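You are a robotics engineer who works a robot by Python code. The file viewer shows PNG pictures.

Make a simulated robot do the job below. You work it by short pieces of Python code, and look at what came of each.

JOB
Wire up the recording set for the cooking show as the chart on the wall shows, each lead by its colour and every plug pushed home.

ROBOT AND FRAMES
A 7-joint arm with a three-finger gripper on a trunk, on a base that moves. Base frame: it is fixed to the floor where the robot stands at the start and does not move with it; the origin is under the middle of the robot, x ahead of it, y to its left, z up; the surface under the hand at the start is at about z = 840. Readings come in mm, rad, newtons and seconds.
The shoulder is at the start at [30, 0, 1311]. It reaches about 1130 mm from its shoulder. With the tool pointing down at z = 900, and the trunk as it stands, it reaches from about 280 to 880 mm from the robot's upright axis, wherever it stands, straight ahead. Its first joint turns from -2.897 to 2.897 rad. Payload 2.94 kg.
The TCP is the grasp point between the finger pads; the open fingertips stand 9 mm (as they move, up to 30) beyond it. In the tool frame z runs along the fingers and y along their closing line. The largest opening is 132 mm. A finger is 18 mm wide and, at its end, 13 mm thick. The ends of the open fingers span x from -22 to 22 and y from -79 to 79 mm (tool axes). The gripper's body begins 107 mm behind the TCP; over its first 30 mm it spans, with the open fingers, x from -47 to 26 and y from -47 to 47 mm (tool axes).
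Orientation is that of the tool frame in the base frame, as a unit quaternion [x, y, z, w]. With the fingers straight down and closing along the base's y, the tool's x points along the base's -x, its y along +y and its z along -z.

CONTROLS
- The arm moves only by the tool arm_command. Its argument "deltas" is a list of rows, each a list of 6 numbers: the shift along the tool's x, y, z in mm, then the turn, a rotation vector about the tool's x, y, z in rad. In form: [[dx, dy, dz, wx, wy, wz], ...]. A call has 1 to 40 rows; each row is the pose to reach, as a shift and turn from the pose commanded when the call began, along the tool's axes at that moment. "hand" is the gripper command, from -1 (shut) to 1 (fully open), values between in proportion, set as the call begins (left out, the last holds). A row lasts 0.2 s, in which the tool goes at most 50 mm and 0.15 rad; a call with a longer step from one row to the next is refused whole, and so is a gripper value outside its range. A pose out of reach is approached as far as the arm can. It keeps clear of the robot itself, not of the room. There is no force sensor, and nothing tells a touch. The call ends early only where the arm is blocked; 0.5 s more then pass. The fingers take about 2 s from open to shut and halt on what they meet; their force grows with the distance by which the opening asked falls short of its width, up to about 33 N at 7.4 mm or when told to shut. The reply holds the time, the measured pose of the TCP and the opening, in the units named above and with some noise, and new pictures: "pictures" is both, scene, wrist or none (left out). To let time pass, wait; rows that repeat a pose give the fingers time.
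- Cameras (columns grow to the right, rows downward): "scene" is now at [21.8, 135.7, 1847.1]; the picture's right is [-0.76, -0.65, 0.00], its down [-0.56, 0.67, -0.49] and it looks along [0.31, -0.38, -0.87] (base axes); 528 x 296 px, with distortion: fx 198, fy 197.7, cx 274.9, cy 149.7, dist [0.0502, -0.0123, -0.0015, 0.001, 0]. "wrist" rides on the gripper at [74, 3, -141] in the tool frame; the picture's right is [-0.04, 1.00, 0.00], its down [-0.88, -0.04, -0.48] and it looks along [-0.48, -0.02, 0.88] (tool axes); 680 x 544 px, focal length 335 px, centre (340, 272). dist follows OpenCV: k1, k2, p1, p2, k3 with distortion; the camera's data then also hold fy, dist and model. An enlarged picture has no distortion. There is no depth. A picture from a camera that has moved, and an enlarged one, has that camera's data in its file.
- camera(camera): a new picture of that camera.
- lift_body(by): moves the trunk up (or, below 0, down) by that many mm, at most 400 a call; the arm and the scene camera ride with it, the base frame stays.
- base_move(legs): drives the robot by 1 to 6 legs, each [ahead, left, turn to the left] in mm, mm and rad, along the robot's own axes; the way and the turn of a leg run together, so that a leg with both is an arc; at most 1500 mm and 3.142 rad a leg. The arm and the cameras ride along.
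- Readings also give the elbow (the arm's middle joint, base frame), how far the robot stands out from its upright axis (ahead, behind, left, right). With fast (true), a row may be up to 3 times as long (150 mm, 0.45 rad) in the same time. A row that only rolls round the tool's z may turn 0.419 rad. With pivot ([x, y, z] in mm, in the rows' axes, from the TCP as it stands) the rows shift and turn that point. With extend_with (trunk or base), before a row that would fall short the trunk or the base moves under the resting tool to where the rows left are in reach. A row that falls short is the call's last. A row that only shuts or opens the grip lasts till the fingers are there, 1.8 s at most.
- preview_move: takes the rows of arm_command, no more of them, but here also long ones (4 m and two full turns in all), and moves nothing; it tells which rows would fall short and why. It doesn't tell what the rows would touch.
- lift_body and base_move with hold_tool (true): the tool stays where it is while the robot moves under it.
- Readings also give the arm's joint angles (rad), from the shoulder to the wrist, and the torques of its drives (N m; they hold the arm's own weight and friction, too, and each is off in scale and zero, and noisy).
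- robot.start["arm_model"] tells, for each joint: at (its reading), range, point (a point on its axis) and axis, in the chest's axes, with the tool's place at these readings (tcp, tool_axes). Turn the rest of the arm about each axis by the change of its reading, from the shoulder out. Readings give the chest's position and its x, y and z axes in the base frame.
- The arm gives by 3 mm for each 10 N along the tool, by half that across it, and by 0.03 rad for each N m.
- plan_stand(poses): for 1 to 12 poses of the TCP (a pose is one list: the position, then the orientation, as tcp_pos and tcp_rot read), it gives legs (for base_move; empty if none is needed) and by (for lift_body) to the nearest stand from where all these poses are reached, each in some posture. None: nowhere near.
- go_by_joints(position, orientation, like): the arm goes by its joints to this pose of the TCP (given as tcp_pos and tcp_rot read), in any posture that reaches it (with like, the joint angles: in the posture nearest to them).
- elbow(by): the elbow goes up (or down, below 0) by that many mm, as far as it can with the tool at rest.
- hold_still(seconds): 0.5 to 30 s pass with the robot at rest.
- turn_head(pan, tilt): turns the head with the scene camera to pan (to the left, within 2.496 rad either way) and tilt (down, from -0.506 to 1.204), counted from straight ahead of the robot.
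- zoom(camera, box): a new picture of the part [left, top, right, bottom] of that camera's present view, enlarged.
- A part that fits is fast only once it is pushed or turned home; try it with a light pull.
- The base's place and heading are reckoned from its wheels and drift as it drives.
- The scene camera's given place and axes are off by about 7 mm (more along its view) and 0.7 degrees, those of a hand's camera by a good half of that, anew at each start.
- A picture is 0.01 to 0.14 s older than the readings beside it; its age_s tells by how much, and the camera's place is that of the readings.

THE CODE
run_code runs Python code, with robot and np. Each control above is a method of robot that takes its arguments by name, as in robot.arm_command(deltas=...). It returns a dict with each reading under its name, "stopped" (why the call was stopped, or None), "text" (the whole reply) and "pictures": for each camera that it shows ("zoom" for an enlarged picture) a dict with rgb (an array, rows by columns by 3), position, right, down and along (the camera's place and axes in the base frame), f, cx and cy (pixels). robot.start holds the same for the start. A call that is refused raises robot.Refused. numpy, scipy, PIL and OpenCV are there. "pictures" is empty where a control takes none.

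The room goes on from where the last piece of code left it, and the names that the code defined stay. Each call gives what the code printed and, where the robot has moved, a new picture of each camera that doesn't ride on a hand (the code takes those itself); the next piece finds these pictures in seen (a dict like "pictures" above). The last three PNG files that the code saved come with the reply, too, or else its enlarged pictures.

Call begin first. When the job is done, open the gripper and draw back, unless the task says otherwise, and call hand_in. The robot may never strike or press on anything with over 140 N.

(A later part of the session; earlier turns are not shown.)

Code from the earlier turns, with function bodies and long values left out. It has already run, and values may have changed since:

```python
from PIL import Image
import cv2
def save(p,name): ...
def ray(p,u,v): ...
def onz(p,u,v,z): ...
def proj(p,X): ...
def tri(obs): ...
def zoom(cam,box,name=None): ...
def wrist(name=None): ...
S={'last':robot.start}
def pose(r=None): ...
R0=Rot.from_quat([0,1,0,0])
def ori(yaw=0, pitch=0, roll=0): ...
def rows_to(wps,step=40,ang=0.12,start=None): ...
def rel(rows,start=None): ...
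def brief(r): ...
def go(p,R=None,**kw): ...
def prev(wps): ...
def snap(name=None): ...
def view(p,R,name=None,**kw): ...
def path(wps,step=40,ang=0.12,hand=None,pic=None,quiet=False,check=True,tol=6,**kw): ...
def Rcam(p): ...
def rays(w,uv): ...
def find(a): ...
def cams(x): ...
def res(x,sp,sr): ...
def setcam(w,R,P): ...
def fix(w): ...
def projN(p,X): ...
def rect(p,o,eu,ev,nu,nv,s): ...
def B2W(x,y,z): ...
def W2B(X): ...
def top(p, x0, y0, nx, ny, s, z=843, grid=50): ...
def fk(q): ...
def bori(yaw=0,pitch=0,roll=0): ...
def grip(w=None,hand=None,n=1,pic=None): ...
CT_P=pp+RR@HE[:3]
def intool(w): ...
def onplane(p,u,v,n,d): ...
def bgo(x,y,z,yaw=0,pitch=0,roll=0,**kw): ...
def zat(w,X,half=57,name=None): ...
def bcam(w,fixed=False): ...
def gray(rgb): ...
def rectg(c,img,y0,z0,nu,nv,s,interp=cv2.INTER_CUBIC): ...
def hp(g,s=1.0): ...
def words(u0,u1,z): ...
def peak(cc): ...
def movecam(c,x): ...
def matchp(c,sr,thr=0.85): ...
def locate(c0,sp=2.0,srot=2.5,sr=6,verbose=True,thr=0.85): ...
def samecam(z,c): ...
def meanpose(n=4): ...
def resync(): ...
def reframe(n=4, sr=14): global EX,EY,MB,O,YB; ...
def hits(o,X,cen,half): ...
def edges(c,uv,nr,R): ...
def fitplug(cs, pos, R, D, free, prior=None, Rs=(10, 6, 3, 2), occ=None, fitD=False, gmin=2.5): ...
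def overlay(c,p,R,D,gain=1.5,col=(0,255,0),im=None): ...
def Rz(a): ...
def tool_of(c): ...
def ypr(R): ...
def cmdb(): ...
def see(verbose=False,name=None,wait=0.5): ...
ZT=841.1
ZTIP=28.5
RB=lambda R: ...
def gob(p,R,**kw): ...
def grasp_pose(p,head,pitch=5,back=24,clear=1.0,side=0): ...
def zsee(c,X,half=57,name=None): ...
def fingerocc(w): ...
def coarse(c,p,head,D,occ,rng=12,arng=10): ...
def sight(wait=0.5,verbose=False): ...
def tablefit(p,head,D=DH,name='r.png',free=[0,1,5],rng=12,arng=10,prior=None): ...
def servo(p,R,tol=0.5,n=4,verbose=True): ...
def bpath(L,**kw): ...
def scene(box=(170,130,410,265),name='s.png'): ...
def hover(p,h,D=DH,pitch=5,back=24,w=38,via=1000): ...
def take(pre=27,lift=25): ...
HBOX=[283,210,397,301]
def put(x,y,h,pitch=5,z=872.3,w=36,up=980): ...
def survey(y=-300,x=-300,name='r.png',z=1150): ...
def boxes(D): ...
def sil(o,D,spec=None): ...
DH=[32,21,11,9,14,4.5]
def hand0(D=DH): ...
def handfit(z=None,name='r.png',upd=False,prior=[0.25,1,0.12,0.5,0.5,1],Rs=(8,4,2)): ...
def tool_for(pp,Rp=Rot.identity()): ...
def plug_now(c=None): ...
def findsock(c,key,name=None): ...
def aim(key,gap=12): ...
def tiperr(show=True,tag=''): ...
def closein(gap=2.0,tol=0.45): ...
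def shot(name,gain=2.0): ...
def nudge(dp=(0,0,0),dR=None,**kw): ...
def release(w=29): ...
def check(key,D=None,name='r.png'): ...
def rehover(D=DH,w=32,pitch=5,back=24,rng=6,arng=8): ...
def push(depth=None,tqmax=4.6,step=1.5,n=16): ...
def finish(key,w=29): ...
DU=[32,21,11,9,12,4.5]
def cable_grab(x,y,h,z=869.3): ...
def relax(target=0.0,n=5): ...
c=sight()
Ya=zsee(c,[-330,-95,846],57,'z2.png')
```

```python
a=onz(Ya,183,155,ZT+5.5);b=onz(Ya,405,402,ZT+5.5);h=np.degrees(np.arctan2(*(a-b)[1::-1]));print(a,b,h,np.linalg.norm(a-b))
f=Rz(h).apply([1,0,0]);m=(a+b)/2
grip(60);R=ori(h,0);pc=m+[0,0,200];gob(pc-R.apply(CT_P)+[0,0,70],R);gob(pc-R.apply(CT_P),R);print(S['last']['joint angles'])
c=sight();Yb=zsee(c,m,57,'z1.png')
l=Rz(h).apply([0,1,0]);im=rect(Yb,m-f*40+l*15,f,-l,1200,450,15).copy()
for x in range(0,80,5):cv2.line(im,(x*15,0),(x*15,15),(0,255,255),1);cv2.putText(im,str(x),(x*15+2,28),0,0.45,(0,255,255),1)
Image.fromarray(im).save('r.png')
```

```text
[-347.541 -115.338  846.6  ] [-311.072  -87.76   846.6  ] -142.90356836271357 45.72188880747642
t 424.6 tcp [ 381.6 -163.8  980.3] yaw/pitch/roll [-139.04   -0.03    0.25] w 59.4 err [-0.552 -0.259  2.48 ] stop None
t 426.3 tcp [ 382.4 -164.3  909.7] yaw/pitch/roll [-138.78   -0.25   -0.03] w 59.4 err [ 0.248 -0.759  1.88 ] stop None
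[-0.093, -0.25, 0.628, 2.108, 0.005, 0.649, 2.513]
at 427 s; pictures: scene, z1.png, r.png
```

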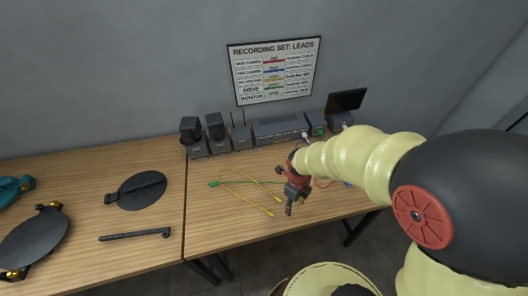

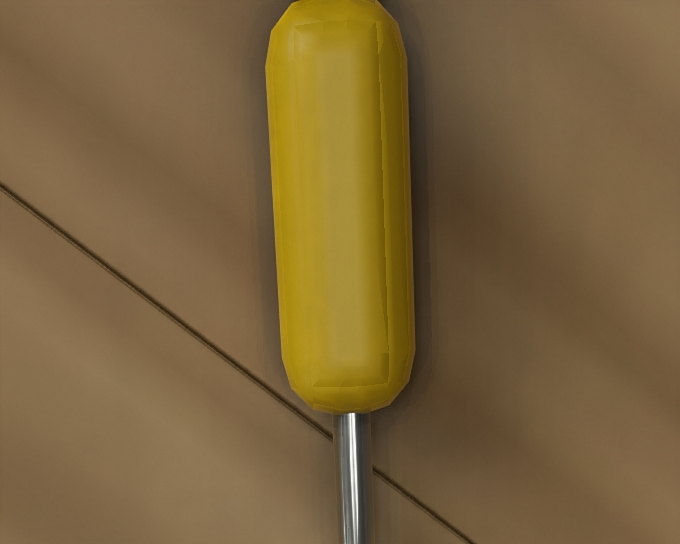

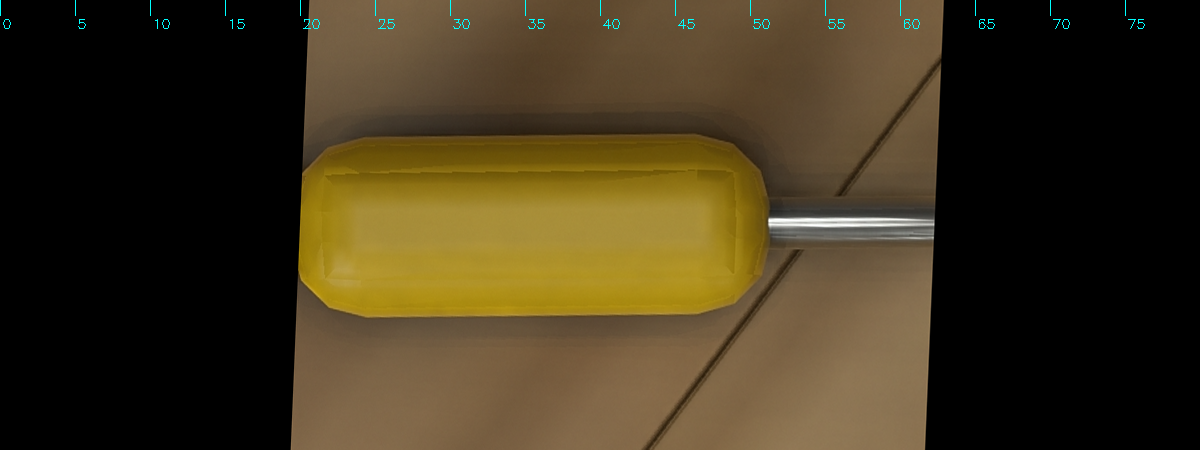

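```python
DJ=[32,12,12,14,3.5,3.5]
_sil1=sil
def sil(o,D,spec=None):
    if D[1]>14:return _sil1(o,D,spec)
    if spec is None:
        L=[];r=4.75;hb=1.25;ex=np.array([1.,0,0])
        def frame(x):
            d=np.array([x,0,0])-o;d/=np.linalg.norm(d);s=np.cross(d,ex);s/=np.linalg.norm(s);t=np.cross(s,d);return s,t*np.sign(t[0])
        for x in np.arange(-26.5,-5,0.8):
            s,t=frame(x)
            for k in(-1,1):L.append([0,0,*(np.array([x,0,0])+hb*np.sign(k*s)*[0,1,np.clip(abs(s[2])*10,0,1)]+r*k*s),*ex])
        for x,sg in((-r,1),(-32+r,-1)):
            s,t=frame(x)
            for a in np.radians(np.arange(-70,71,7)):
                if sg<0 and abs(a)<np.radians(35):continue
                n=sg*t*np.cos(a)+s*np.sin(a);X=np.array([x,0,0])+hb*np.clip(n*10,-1,1)*[0,1,1]+(r-0.08)*n
                if sg>0 and abs(X[1])<2.1:continue
                L.append([0,1,*X,*(-sg*t*np.sin(a)+s*np.cos(a))])
        for x in np.arange(3,D[3]-2,0.5):
            s,t=frame(x)
            for k in(-1,1):L.append([1,0,*(np.array([x,0,0])+1.75*k*s),*ex])
        s,t=frame(D[3]);up=np.cross(ex,s);up*=np.sign(up@t)
        for a in np.radians(np.arange(-40,41,10)):L.append([2,1,*(np.array([D[3],0,0])+0.85*(up*np.cos(a)+s*np.sin(a))),*(-up*np.sin(a)+s*np.cos(a))])
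        spec=np.array(L)
    return spec[:,2:5],spec[:,5:8],None,spec
def grasp_pose(p,head,pitch=5,back=24,clear=None,side=0):
    clear=S.get('clear',1.0) if clear is None else clear
    R=ori(head,pitch);tip=np.array([p[0],p[1],ZT+clear+22*np.sin(np.radians(abs(pitch)))])+Rz(head).apply([-back,side,0])
    return tip-R.apply([0,0,ZTIP]),R
S['clear']=0.3
p,h=hover(m+f*11,h,D=DJ,pitch=2,w=28,via=930)
```

```text
t 430.4 tcp [ 446.1 -112.5  916.6] yaw/pitch/roll [-138.78    1.85    0.04] w 27.6 err [-1.573 -0.155  0.95 ] stop None
plug [-336.941 -108.183  847.1  ] [   0.       0.    -142.364] {'n': 127, 'med': 0.22, 'sd': array([0.05, 0.04, 0.09])} readings
 servo 0 err [ 3.59 -0.26 -1.39] [ 0.01 -0.02 -0.05] False
 servo 1 err [-2.   -0.31  1.63] [ 0.02 -0.08 -0.17] False
 servo 2 err [-1.5  -0.87 -0.14] [-0.03 -0.09 -0.15] False
plug [-336.698 -107.214  847.1  ] [   0.       0.    -142.396] {'n': 124, 'med': 0.31, 'sd': array([0.04, 0.03, 0.08])} readings
at 435 s; pictures: scene, r.png, w.png
```

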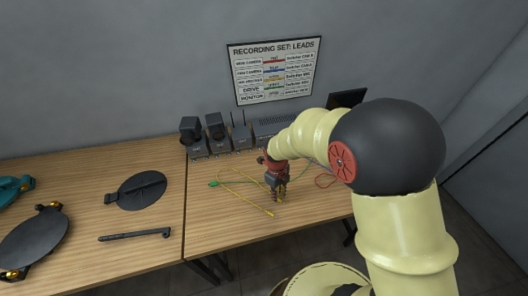

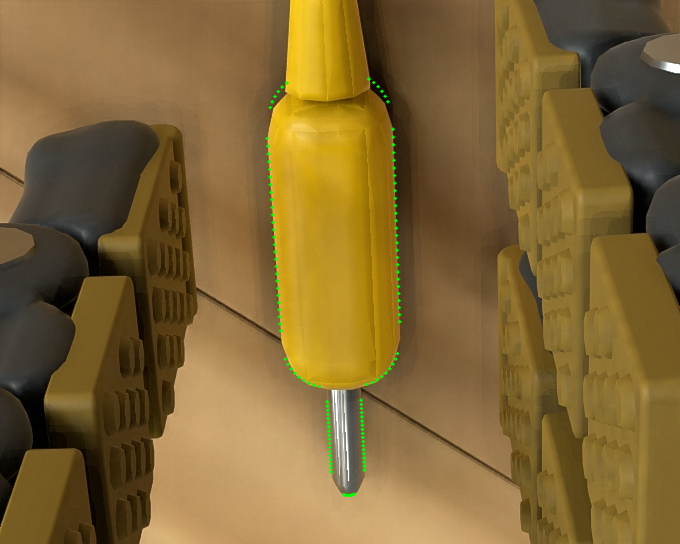

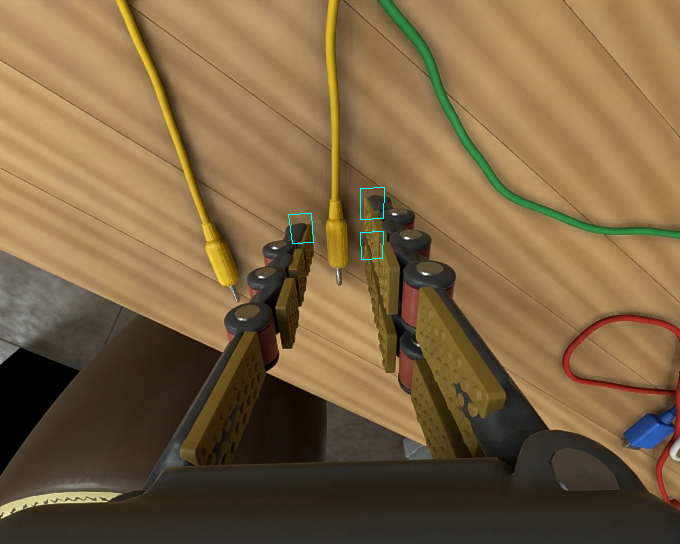

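```python
DJ=[31.2,12,12,14,3.5,3.5]
def sil(o,D,spec=None,_old=sil):
    if D[1]>14 or spec is not None:return _old(o,D,spec)
    sp=_old(o,D)[3].copy();sp[(sp[:,1]==1)&(sp[:,2]<-20),2]+=32-D[0]
    return _old(o,D,sp)
HBOXJ=[283,215,397,306]
def take_touch(D,pre,pitch,zt,lift=20,press=2.0):
    g,Rg,p,h=S['grasp'];zc=ZT+zt*np.cos(np.radians(pitch))+22*np.sin(np.radians(abs(pitch)));g=np.array([g[0],g[1],zc])
    pm,Rm=tool_of(S['cam']);nudge(g+[0,0,6]-pm,Rg*Rm.inv(),step=8)
    p,h=tablefit(p,h,D,rng=3,arng=2,name=None);g=grasp_pose(p,h,pitch)[0];g[2]=zc;pm,Rm=tool_of(S['cam']);print('at 6 above',pm-g)
    nudge([g[0]-pm[0],g[1]-pm[1],0]);grip(pre);nudge([0,0,g[2]-pm[2]-press],step=3)
    tq0=np.array(S['last']['joint torques']);print('pressed',tool_of(sight())[0]-g,tq0)
    grip(hand=-1);c=sight(1.0);pm,Rm=tool_of(c);print('closed',pm-g,ypr(Rm),S['last']['width'],S['fixed'])
    z=samecam(zoom('wrist',HBOX,'z1.png'),c);z['position']=z['position']+[0,0,zc-pm[2]];S['g0']=z
    S['grasp']=(g,Rg,p+(pm-g)*[1,1,0]*0,h)
    nudge([0,0,lift+press],step=8);c=sight();S['g1']=samecam(zoom('wrist',HBOX,'z2.png'),c);print('lifted',S['last']['width'])
def hand0(D=DH):
    z=S['g0'];g,Rg,p0,h0=S['grasp'];p0,h0=coarse(z,p0,h0,D,None,3,2)
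    p,R,_,info=fitplug([z],p0,Rz(h0),D,[0,1,5],Rs=(8,4,2));pt,Rt=tool_of(z)
    S['inh']=(Rt.inv().apply(p-pt),Rt.inv()*R);S['D']=D;print('in hand',S['inh'][0],(R0*S['inh'][1]).as_euler('xyz',degrees=True),info)
HBOX=HBOXJ
take_touch(DJ,17,2,27.5);hand0(DJ);handfit(S['g1'])
```

```text
plug [-336.889 -108.589  847.1  ] [   0.       0.    -142.325] {'n': 129, 'med': 0.36, 'sd': array([0.05, 0.04, 0.07])} readings
at 6 above [-0.79  -0.345  5.233]
pressed [ 0.622  1.05  -1.364] [  0.62 -17.89 -17.73  -8.43   0.03   0.35  -0.01]
closed [ 0.142  0.818 -1.097] [-142.38    1.96    0.18] 11.8 False
lifted 11.8
in hand [-25.587   0.059  23.142] [-0.204  1.961 -0.791] {'n': 129, 'med': 0.6, 'sd': array([0.03, 0.03, 0.08])}
 hand shift [-0.05  0.01 -0.  ] [-0.01 -0.26 -0.04] 129 0.59
at 443 s; pictures: scene, z1.png, z2.png, r.png
```

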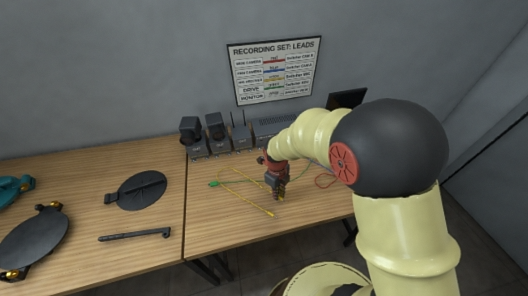

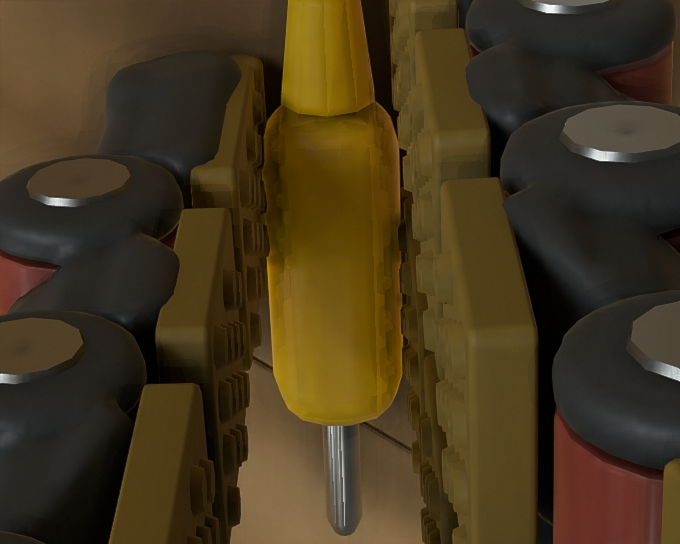

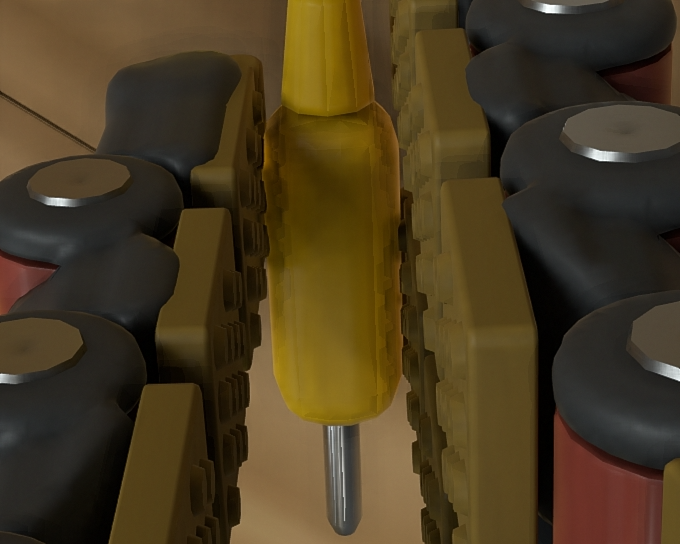

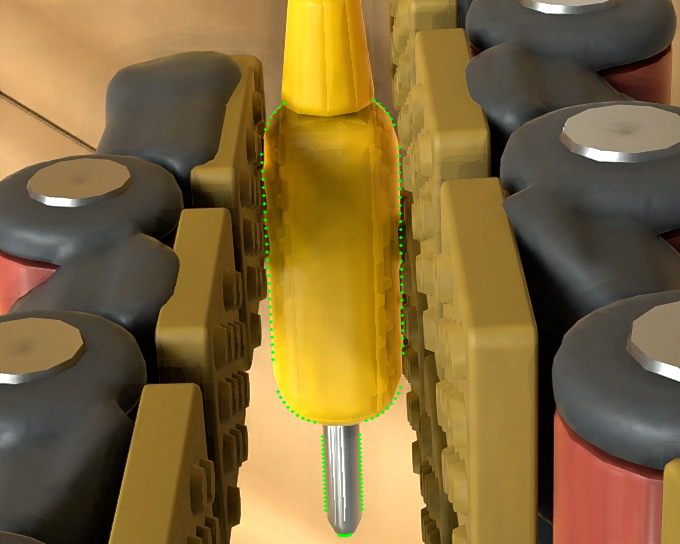

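```python
bpath([(-310,-90,970,-135,2),(-200,-110,1000,-85,2),(-110,-70,980,-35,2),(-90,-10,930,-5,2)],step=18,ang=0.08);c=sight();save(c,'w.png');handfit();scene((150,130,400,270))
```

```text
t 450.0 tcp [670.6 -14.7 931.8] yaw/pitch/roll [-1.03  2.06  0.02] w 11.8 err [ 0.878 -0.595  1.8  ] stop None
 hand shift [-0.06 -0.06 -0.01] [-0.02 -0.12 -0.19] 128 0.74
at 451 s; pictures: scene, w.png, r.png, s.png
```

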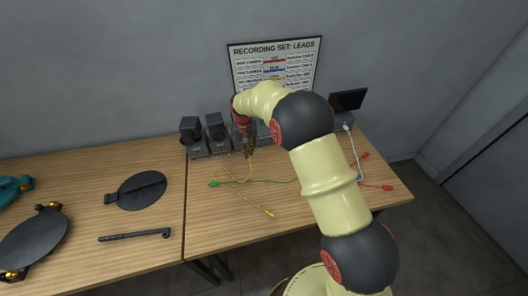

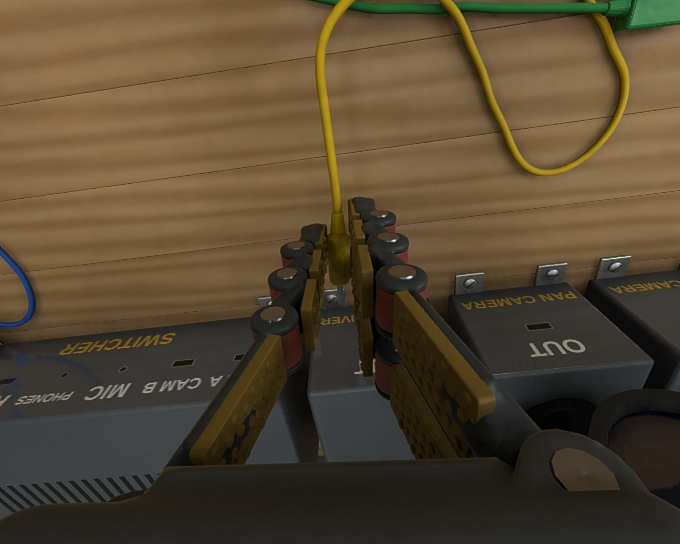

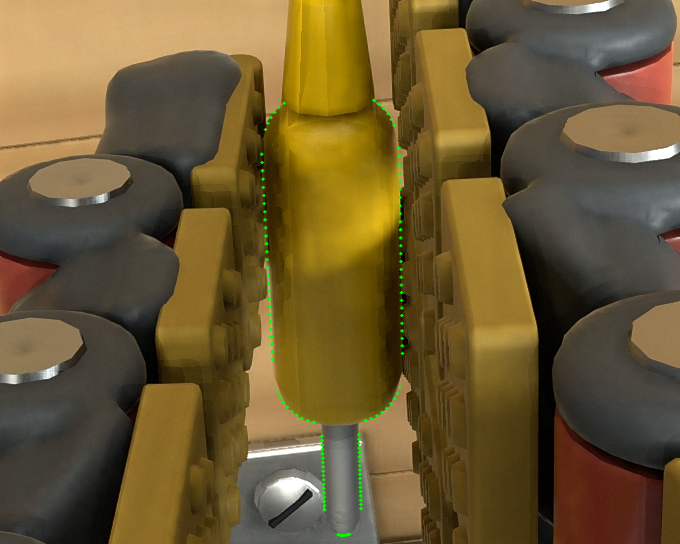

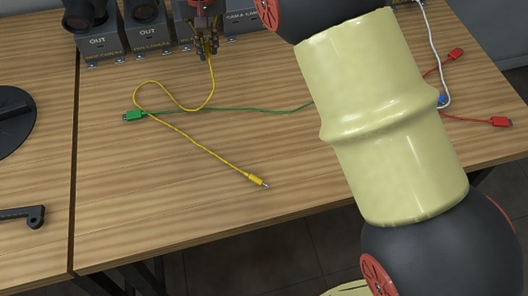

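```python
bgo(-75,0,876,0,2,step=10);pm,Rm=tool_of(sight());nudge([0,0,872-pm[2]])
for i in range(5):
    nudge([0,0,-1]);pm,Rm=tool_of(sight());print(cmdb()[0][2].round(2),pm,ypr(Rm),plug_now()[0],S['last']['joint torques'][1:6])
nudge([0,0,25],step=8);sight();handfit(name=None)
aim('RX')
```

```text
t 452.3 tcp [684.8  -3.2 877.7] yaw/pitch/roll [3.67 2.41 0.15] w 11.8 err [ 0.783 -0.079  1.7  ] stop None
869.21 [-75.85    0.331 870.795] [-0.1   2.25  0.19] [-49.375   0.419 848.675] [-32.74, -24.16, -12.03, 0.14, 0.07]
868.21 [-75.234   0.38  869.75 ] [-0.1   2.26  0.19] [-48.754   0.463 847.636] [-32.3, -24.19, -12.06, 0.16, 0.09]
867.21 [-75.297   0.417 869.214] [-0.1   2.22  0.2 ] [-48.832   0.508 847.083] [-31.72, -23.57, -11.57, 0.22, 0.06]
866.21 [-75.295   0.434 869.197] [-0.1   2.21  0.19] [-48.833   0.523 847.061] [-30.42, -22.48, -11.07, 0.3, 0.08]
865.21 [-75.283   0.435 869.177] [-0.08  2.19  0.2 ] [-48.832   0.533 847.029] [-29.32, -22.1, -10.31, 0.33, 0.02]
 hand shift [-0.11 -0.02  0.  ] [-0.03 -0.28 -0.05] 129 0.65
t 462.1 tcp [706.    2.9 913.2] yaw/pitch/roll [4.36 2.07 0.15] w 11.8 err [-0.323  0.302  0.349] stop None
 servo 0 err [ 0.67 -0.72 -0.96] [0.06 0.12 0.14] True
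 servo 1 err [ 0.06  0.33 -0.12] [0.07 0.12 0.15] True
locate n 23 d [-0.52 -0.08  0.45  0.02 -0.53 -1.35] sd [0.17 0.1  0.12 0.27 0.99 0.24] rms 0.051
 hand shift [ 0.    0.14 -0.02] [-0.05 -0.3   0.26] 127 0.5
 socket RX [ 0.   -0.    0.07] ncc 0.77
tip - socket [-12.01   -0.455   0.133] plug rpy [-0.07  -0.118 -0.153]
at 464 s; pictures: scene, w.png, z1.png
```

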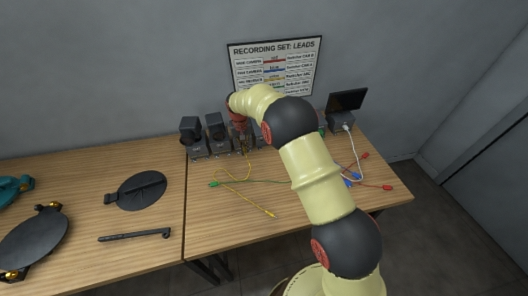

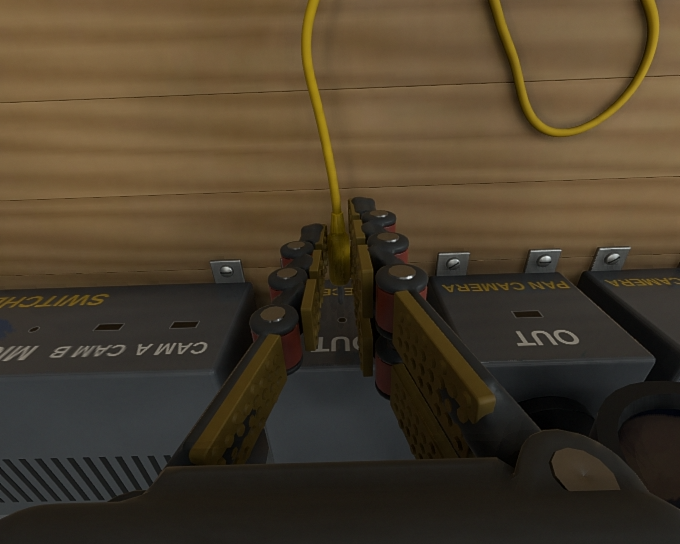

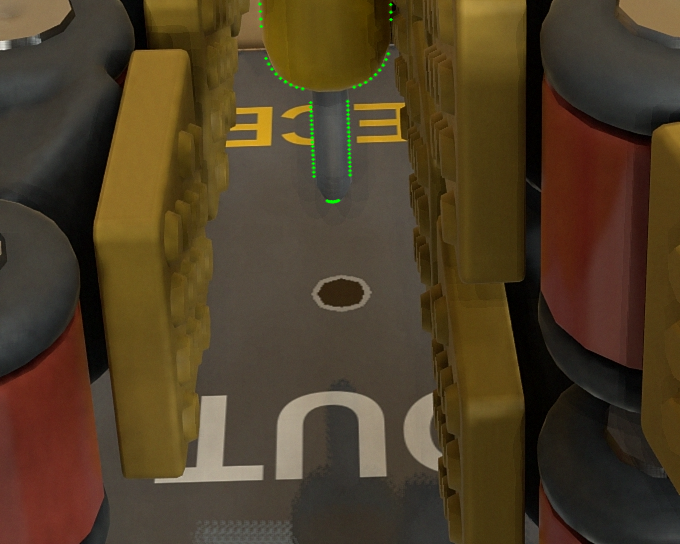

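```python
S['sock']=S['sock']+[0,0,-0.35]
closein(tol=0.35);shot('z1.png');e=push(n=20);handfit(name='r.png');shot('z2.png')
```

```text
tip [-12.03  -0.48   0.5 ] rpy [-0.07 -0.12 -0.15] cmd [-51.69   3.49 911.89] w 11.8 fix True tq [0.25, -33.51, -24.61, -12.64, 0.17, 0.05, 0.03]
 tip [-2.3  -0.35  0.71] rpy [-0.07 -0.14 -0.15] cmd [-41.67   3.97 911.39] w 11.8 fix True tq [-0.01, -33.93, -24.99, -12.59, 0.07, -0.01, 0.04]
 tip [-2.31 -0.35  0.77] rpy [-0.07 -0.14 -0.15] cmd [-41.67   4.22 910.89] w 11.8 fix True tq [-0.15, -34.27, -24.6, -12.88, 0.12, 0.03, 0.04]
 tip [-2.39 -0.18 -0.24] rpy [-0.07 -0.14 -0.15] cmd [-41.67   4.46 910.35] w 11.8 fix True tq [-0.22, -33.97, -24.87, -13.15, 0.18, 0.03, 0.06]
 tip [-0.53 -0.57 -0.19] rpy [-0.06 -0.13 -0.15] cmd [-40.17   4.46 910.35] w 11.8 fix True tq [0.01, -33.33, -25.54, -12.86, 0.12, 0.1, 0.02]
 tip [ 0.72  0.36 -0.2 ] rpy [-0.06 -0.15 -0.15] cmd [-38.67   4.46 910.35] w 11.8 fix True tq [-0.37, -33.8, -25.08, -12.9, 0.18, 0.08, 0.02]
 tip [ 2.64 -0.21  0.49] rpy [-0.07 -0.24 -0.18] cmd [-37.17   4.46 910.35] w 11.8 fix True tq [-0.55, -33.49, -24.31, -12.83, 0.17, -0.28, 0.03]
 tip [ 3.51 -0.14  0.44] rpy [-0.15 -0.19 -0.34] cmd [-35.67   4.46 910.35] w 11.8 fix True tq [-1.3, -32.98, -24.86, -13.25, 0.47, -0.86, -0.03]
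 tip [ 4.36 -0.14  0.42] rpy [-0.16 -0.14 -0.31] cmd [-34.17   4.46 910.35] w 11.8 fix True tq [-0.92, -32.86, -25.33, -13.71, 0.4, -1.34, -0.01]
 tip [ 6.5  -0.15  0.41] rpy [-0.15 -0.16 -0.3 ] cmd [-32.67   4.46 910.35] w 11.8 fix True tq [-1.27, -33.23, -24.24, -12.79, 0.48, -0.87, -0.04]
 tip [ 7.13 -0.17  0.45] rpy [-0.16 -0.11 -0.3 ] cmd [-31.17   4.46 910.35] w 11.8 fix True tq [-1.15, -32.37, -24.8, -13.64, 0.35, -1.28, -0.05]
 tip [ 8.17 -0.18  0.45] rpy [-0.15 -0.14 -0.26] cmd [-29.67   4.46 910.35] w 11.8 fix True tq [-0.07, -31.43, -24.53, -13.98, 0.1, -1.87, -0.08]
 tip [ 8.67 -0.19  0.43] rpy [-0.13 -0.03 -0.24] cmd [-28.17   4.46 910.35] w 11.8 fix True tq [0.34, -31.79, -24.46, -14.57, -0.02, -2.48, -0.05]
 tip [ 9.42 -0.17  0.4 ] rpy [-0.21  0.1  -0.35] cmd [-26.67   4.46 910.35] w 11.8 fix True tq [-0.28, -31.25, -25.34, -15.63, 0.12, -3.26, -0.08]
 tip [12.25 -0.16  0.39] rpy [-0.2   0.01 -0.33] cmd [-25.17   4.46 910.35] w 11.8 fix True tq [-1.33, -32.55, -24.5, -14.4, 0.27, -2.55, -0.11]
 tip [13.32 -0.17  0.38] rpy [-0.13  0.02 -0.2 ] cmd [-23.67   4.46 910.35] w 11.8 fix True tq [0.42, -32.09, -24.22, -15.02, -0.06, -2.62, -0.06]
 tip [13.9  -0.17  0.34] rpy [-0.2   0.14 -0.3 ] cmd [-22.17   4.46 910.35] w 11.8 fix True tq [-0.16, -31.05, -25.38, -15.88, 0.12, -3.43, -0.01]
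 tip [13.91 -0.16  0.25] rpy [-0.24  0.35 -0.3 ] cmd [-20.67   4.46 910.35] w 11.8 fix True tq [1.23, -31.38, -25.79, -17.44, -0.05, -4.61, -0.08]
 hand shift [ 0.   -0.01  0.01] [-0.04 -0.07 -0.03] 84 0.54
at 482 s; pictures: scene, z1.png, r.png, z2.png
```

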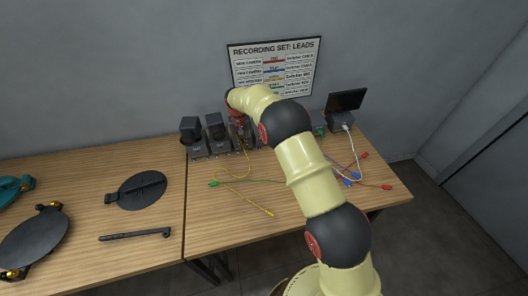

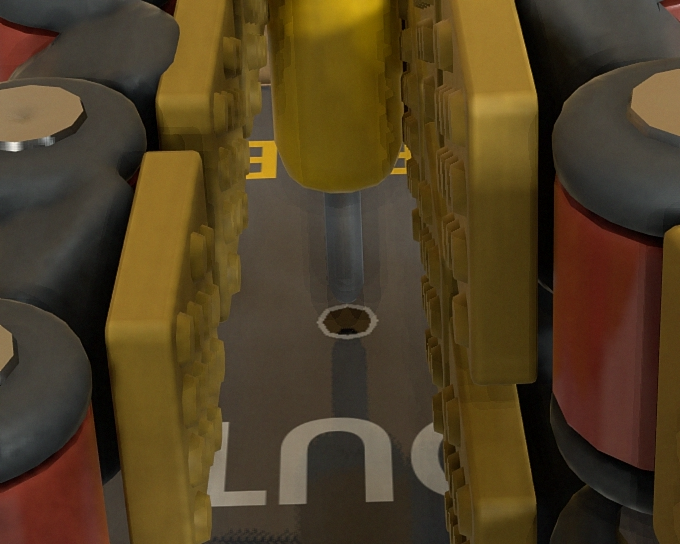

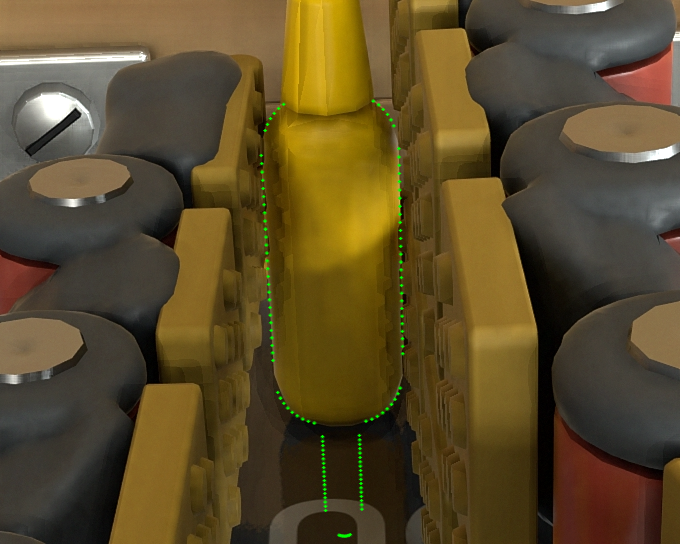

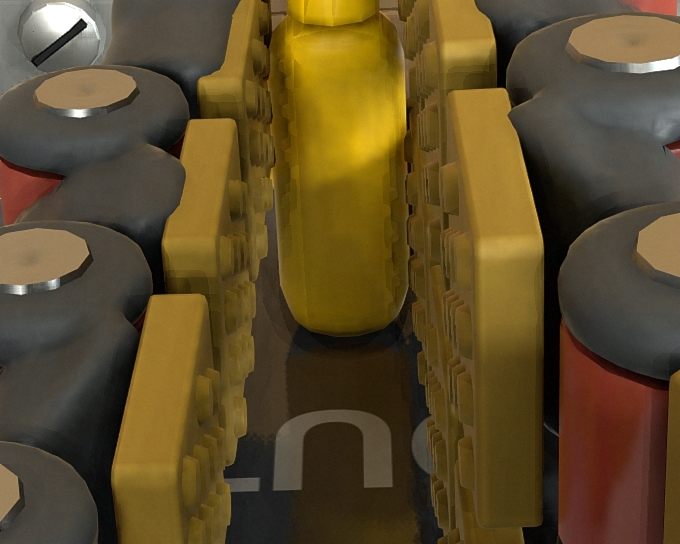

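```python
def finish(key,w=29,wl=50):
    relax();nudge([-1.5,0,0]);tiperr(tag='pull');nudge([2.5,0,0]);tiperr();relax()
    release(w);grip(wl);check(key,name='z1.png')
finish('RX',20,40)
bpath([(-120,5,1000,0,5),(-230,100,1000,40,8)],quiet=True);grip(hand=1);c=sight();save(c,'w.png');z=zsee(c,[-160,170,846],70,'z2.png')
```

```text
relax tip [13.92 -0.15  0.25] rpy [-0.17  0.1  -0.28] cmd [-23.67   4.46 910.35] w 11.8 fix True tq [-0.27, -32.55, -23.97, -13.61, 0.09, -2.46, -0.09]
relax tip [13.89 -0.15  0.29] rpy [-0.09 -0.22 -0.23] cmd [-26.37   4.46 910.35] w 11.8 fix True tq [-0.8, -33.2, -23.19, -11.9, 0.24, -0.33, -0.1]
pull tip [13.85 -0.16  0.34] rpy [-0.11 -0.45 -0.28] cmd [-27.87   4.46 910.35] w 11.8 fix True tq [-2.01, -33.82, -22.9, -10.24, 0.72, 1.16, -0.02]
 tip [13.85 -0.15  0.31] rpy [-0.14 -0.29 -0.28] cmd [-25.37   4.46 910.35] w 11.8 fix True tq [-2.51, -32.72, -24.54, -12.41, 0.72, -0.01, -0.08]
RX body front at [-0.23 -0.    0.  ] [0.   0.   0.28] {'n': 84, 'med': 0.39, 'sd': array([0.07, 0.06, 0.18])}
at 496 s; pictures: scene, z1.png, w.png, z2.png
```

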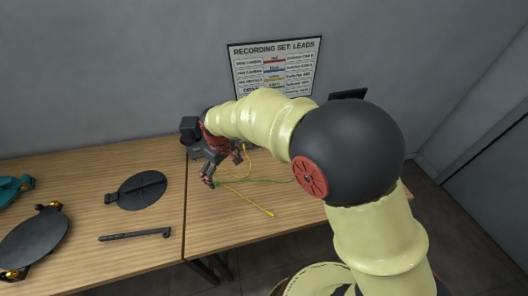

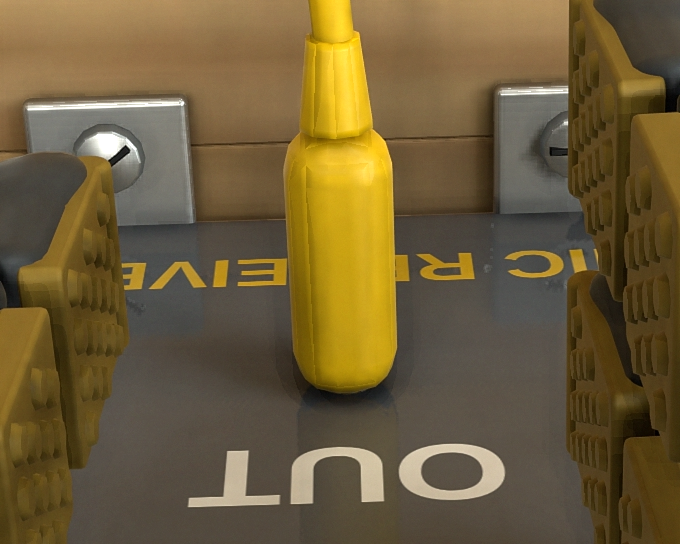

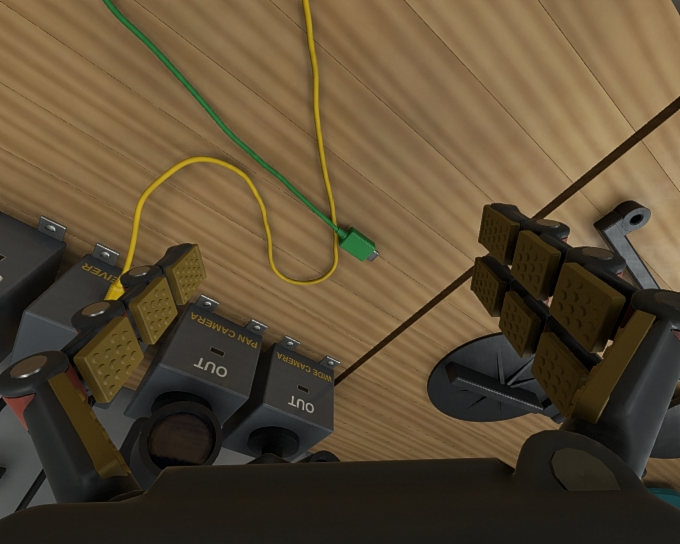

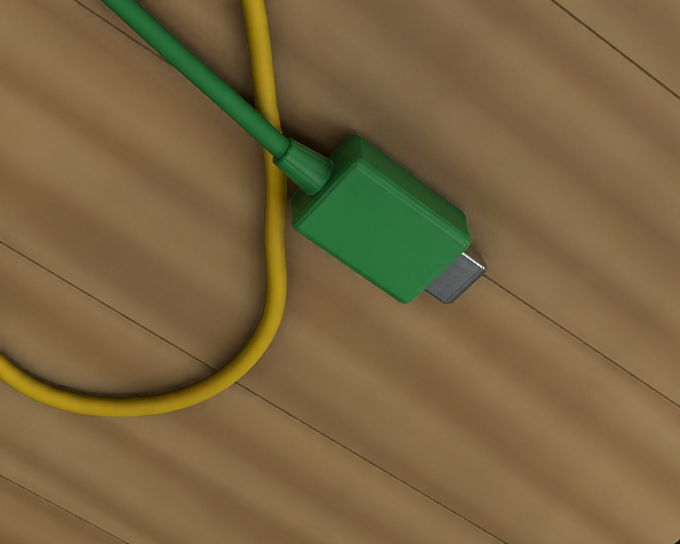

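```python
S['clear']=1.0;HBOX=[283,210,397,301]
a=onz(z,441,274,ZT+11);b=onz(z,328,198,ZT+11);h=np.degrees(np.arctan2(*(a-b)[1::-1]));print(a,h)
p,h=hover(a,h,D=DU,w=32)
def sweep(d0=30,d1=-14,D=DH,w=32):
    g,Rg,p,h=S['grasp'];f=Rz(h).apply([1,0,0]);pm,Rm=tool_of(S['cam'])
    nudge(g+f*d0+[0,0,18]-pm,Rg*Rm.inv(),step=15);servo(g+f*d0+[0,0,18],Rg,n=1,verbose=False);nudge([0,0,-18],step=6);print(tool_of(sight())[0]-g-f*d0)
    nudge(f*(d1-d0),step=5);nudge(-f*d1,step=5);nudge([0,0,18],step=8);rehover(D,w)
Image.open('w.png').save('w1.png')
sweep(30,-16,DU)
```

```text
[-174.561  183.529  852.1  ] 89.66309599085172
t 500.7 tcp [573.4 146.4 919.4] yaw/pitch/roll [93.25  5.11  0.1 ] w 31.5 err [-0.58  -0.474  1.991] stop None
plug [-174.135  183.814  846.6  ] [ 0.     0.    87.925] {'n': 137, 'med': 0.64, 'sd': array([0.06, 0.04, 0.17])} sight
 servo 0 err [-1.05 -0.49 -1.48] [0.14 0.09 0.01] True
 servo 1 err [ 0.52 -0.22 -0.52] [0.12 0.13 0.08] True
 servo 2 err [ 0.48 -0.21 -0.5 ] [0.11 0.14 0.08] True
plug [-174.025  184.231  846.6  ] [ 0.     0.    87.787] {'n': 137, 'med': 0.38, 'sd': array([0.04, 0.03, 0.1 ])} sight
[-0.09   1.936 -1.662]
numpy/_core/fromnumeric.py:3860: RuntimeWarning: Mean of empty slice.
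  return _methods._mean(a, axis=axis, dtype=dtype,
numpy/_core/_methods.py:144: RuntimeWarning: invalid value encountered in scalar divide
  ret = ret.dtype.type(ret / rcount)
plug [-167.923  125.99   846.6  ] [ 0.     0.    91.604] {'n': 0, 'med': nan, 'sd': array([0., 0., 0.])} sight
at 514 s; pictures: scene, w1.png, r.png, w.png
```

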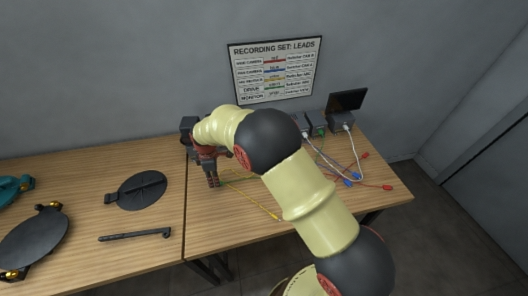

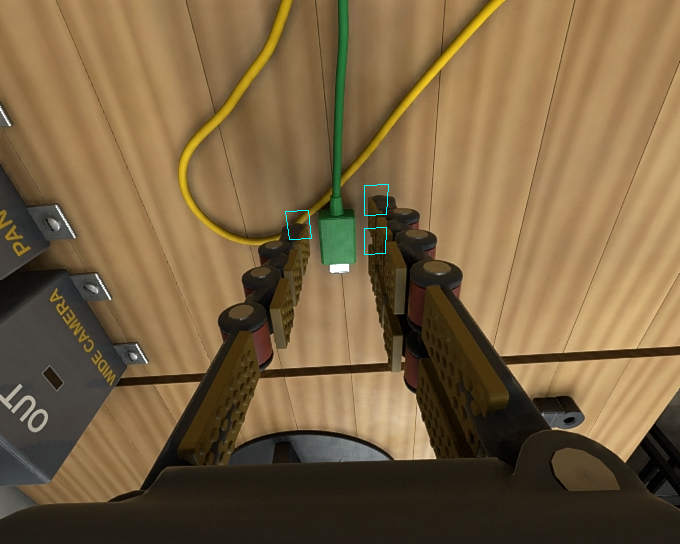

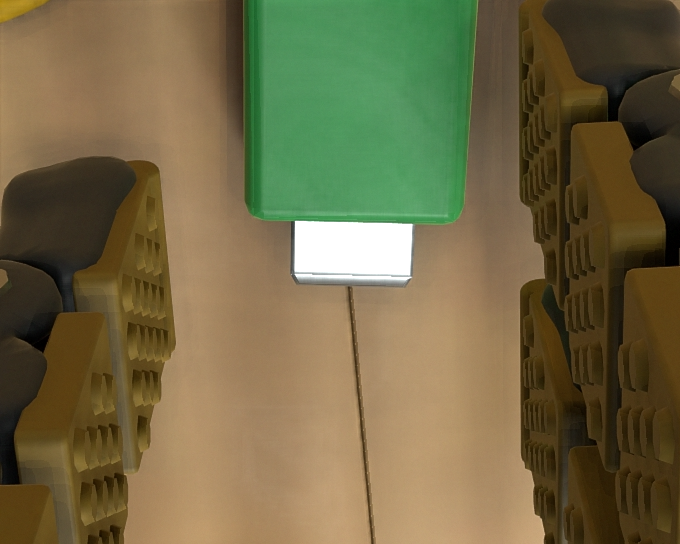

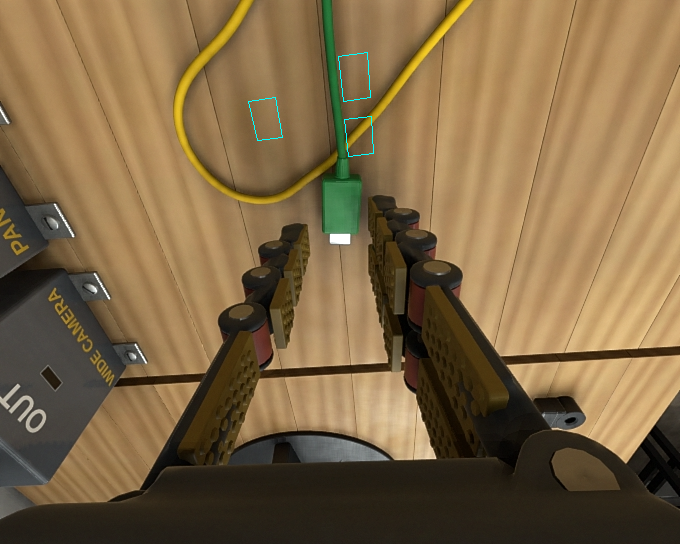

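```python
c=S['cam'];a=onz(c,341,234,ZT+11);b=onz(c,342,181,ZT+11);h=np.degrees(np.arctan2(*(a-b)[1::-1]));print(a,h)
S['grasp']=(None,None,a,h);rehover(DU,32,back=11,rng=6,arng=6)
```

```text
[-176.954  164.078  852.1  ] 84.44553764019717
plug [-176.185  164.302  846.6  ] [ 0.     0.    83.576] {'n': 139, 'med': 0.77, 'sd': array([0.04, 0.03, 0.13])} sight
at 515 s; pictures: scene, r.png, w.png
```

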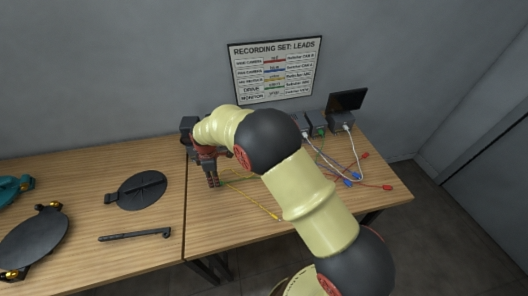

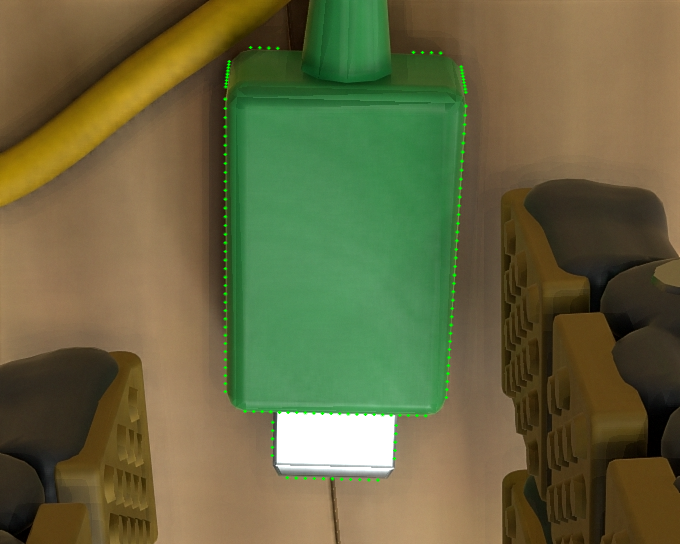

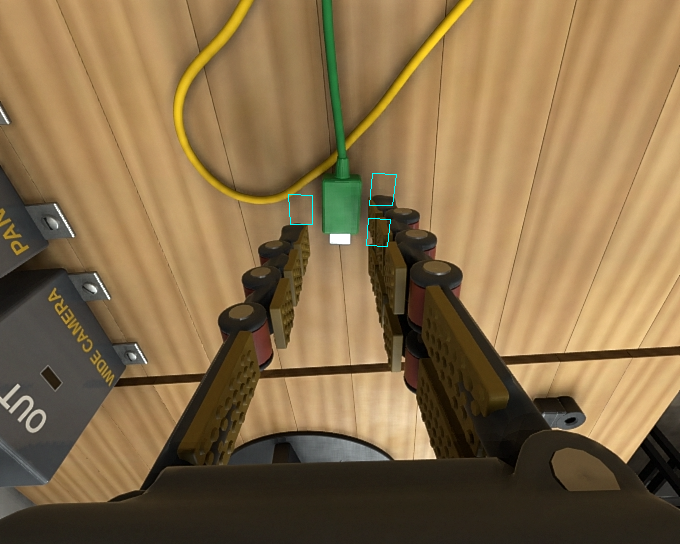

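```python
take(pre=26,lift=25)
bpath([(-190,90,1000,80,5),(-220,-30,1100,60,5),(-170,-120,1080,40,5),(-110,-160,960,25,5)],step=20);scene((190,130,440,270))
put(-95,-170,20,up=940);w=snap('w.png');scene((190,130,440,270),'s2.png')
```

```text
before closing [-0.477 -0.24   0.657] [83.27  4.94  0.23]
closed [ 0.367 -0.517  0.801] [83.33  4.86  0.32] 21.3
lifted 21.3
t 528.1 tcp [ 660.  -165.4  962.3] yaw/pitch/roll [28.84  4.92 -0.2 ] w 21.3 err [ 0.161 -0.29   2.3  ] stop None
put err [ 0.926  0.301 -1.857]
at 536 s; pictures: scene, s.png, w.png, s2.png
```

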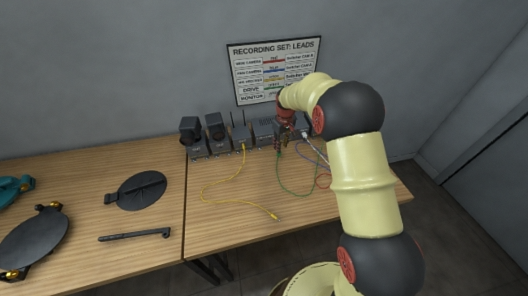

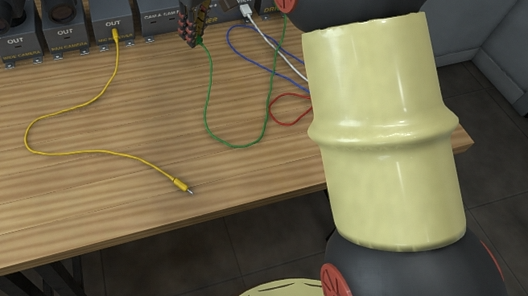

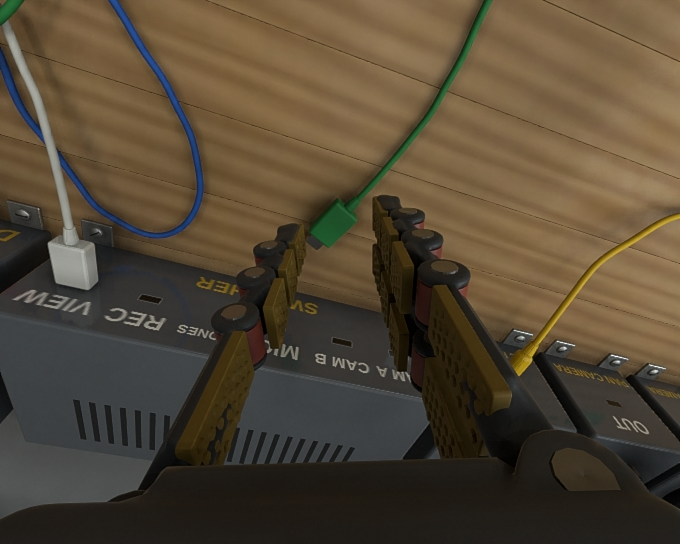

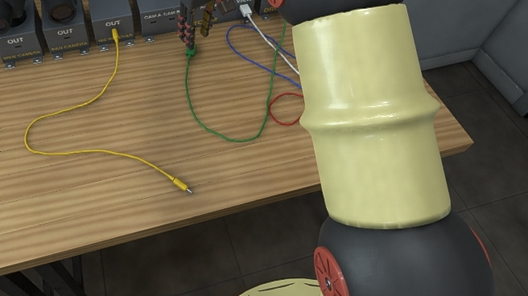

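```python
c=sight();a=onz(c,318,240,ZT+11);b=onz(c,347,213,ZT+11);h=np.degrees(np.arctan2(*(a-b)[1::-1]));print(a,h)
p,h=hover(a,h,D=DU,w=34,via=940);Image.open('r.png').save('r0.png')
take(pre=26,lift=25);hand0(DU);handfit(S['g1'],None)
bpath([(-90,-200,945,-20,5),(-80,-274,940,-10,5)],step=15)
aim('REC')
```

```text
[ -57.696 -172.386  852.1  ] -27.27118670637374
t 540.8 tcp [ 686.8 -163.   917.4] yaw/pitch/roll [-23.21   5.03  -0.02] w 34.3 err [-1.754  0.429 -0.009] stop None
plug [ -57.494 -172.615  846.6  ] [  0.      0.    -25.812] {'n': 135, 'med': 0.33, 'sd': array([0.04, 0.04, 0.11])} sight
 servo 0 err [ 0.64 -0.91 -0.67] [ 0.   -0.    0.22] True
 servo 1 err [ 0.22  0.16 -0.12] [0.01 0.01 0.22] True
plug [ -57.492 -172.612  846.6  ] [  0.      0.    -25.798] {'n': 137, 'med': 0.45, 'sd': array([0.03, 0.03, 0.08])} sight
before closing [-0.658  0.39   0.345] [-25.77   5.06  -0.01]
closed [-1.078 -0.542  0.621] [-25.78   4.93   0.4 ] 20.8
lifted 20.8
in hand [-24.876   0.207  28.676] [-0.431  4.926 -0.377] {'n': 134, 'med': 0.53, 'sd': array([0.03, 0.03, 0.09])}
 hand shift [ 0.1   0.05 -0.09] [-0.15  0.08  0.25] 133 0.59
t 555.9 tcp [ 695.9 -277.5  941. ] yaw/pitch/roll [-6.32  4.95 -0.3 ] w 21.2 err [-1.525 -0.662  1.   ] stop None
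t 558.4 tcp [ 729.2 -276.1  918.1] yaw/pitch/roll [4.16 5.3  0.61] w 21.2 err [ 0.033 -0.526  1.07 ] stop None
 servo 0 err [ 0.54 -0.73 -0.63] [-0.16  0.3   0.16] True
 servo 1 err [-0.46  0.08  0.26] [ 0.18 -0.39 -0.34] True
 servo 2 err [ 0.31 -0.26 -0.39] [-0.14  0.18  0.17] True
locate n 16 d [-1.23  1.17  1.83 -0.22 -1.35 -0.14] sd [0.19 0.16 0.16 0.46 1.2  0.43] rms 0.071
 hand shift [ 0.12 -0.02 -0.1 ] [-0.07 -0.29 -0.1 ] 134 0.65
 socket REC [ 0.    0.39 -0.01] ncc 0.94
tip - socket [-12.232  -0.166   0.52 ] plug rpy [ 0.142 -0.174 -0.174]
at 561 s; pictures: scene, z2.png, w.png, z1.png
```

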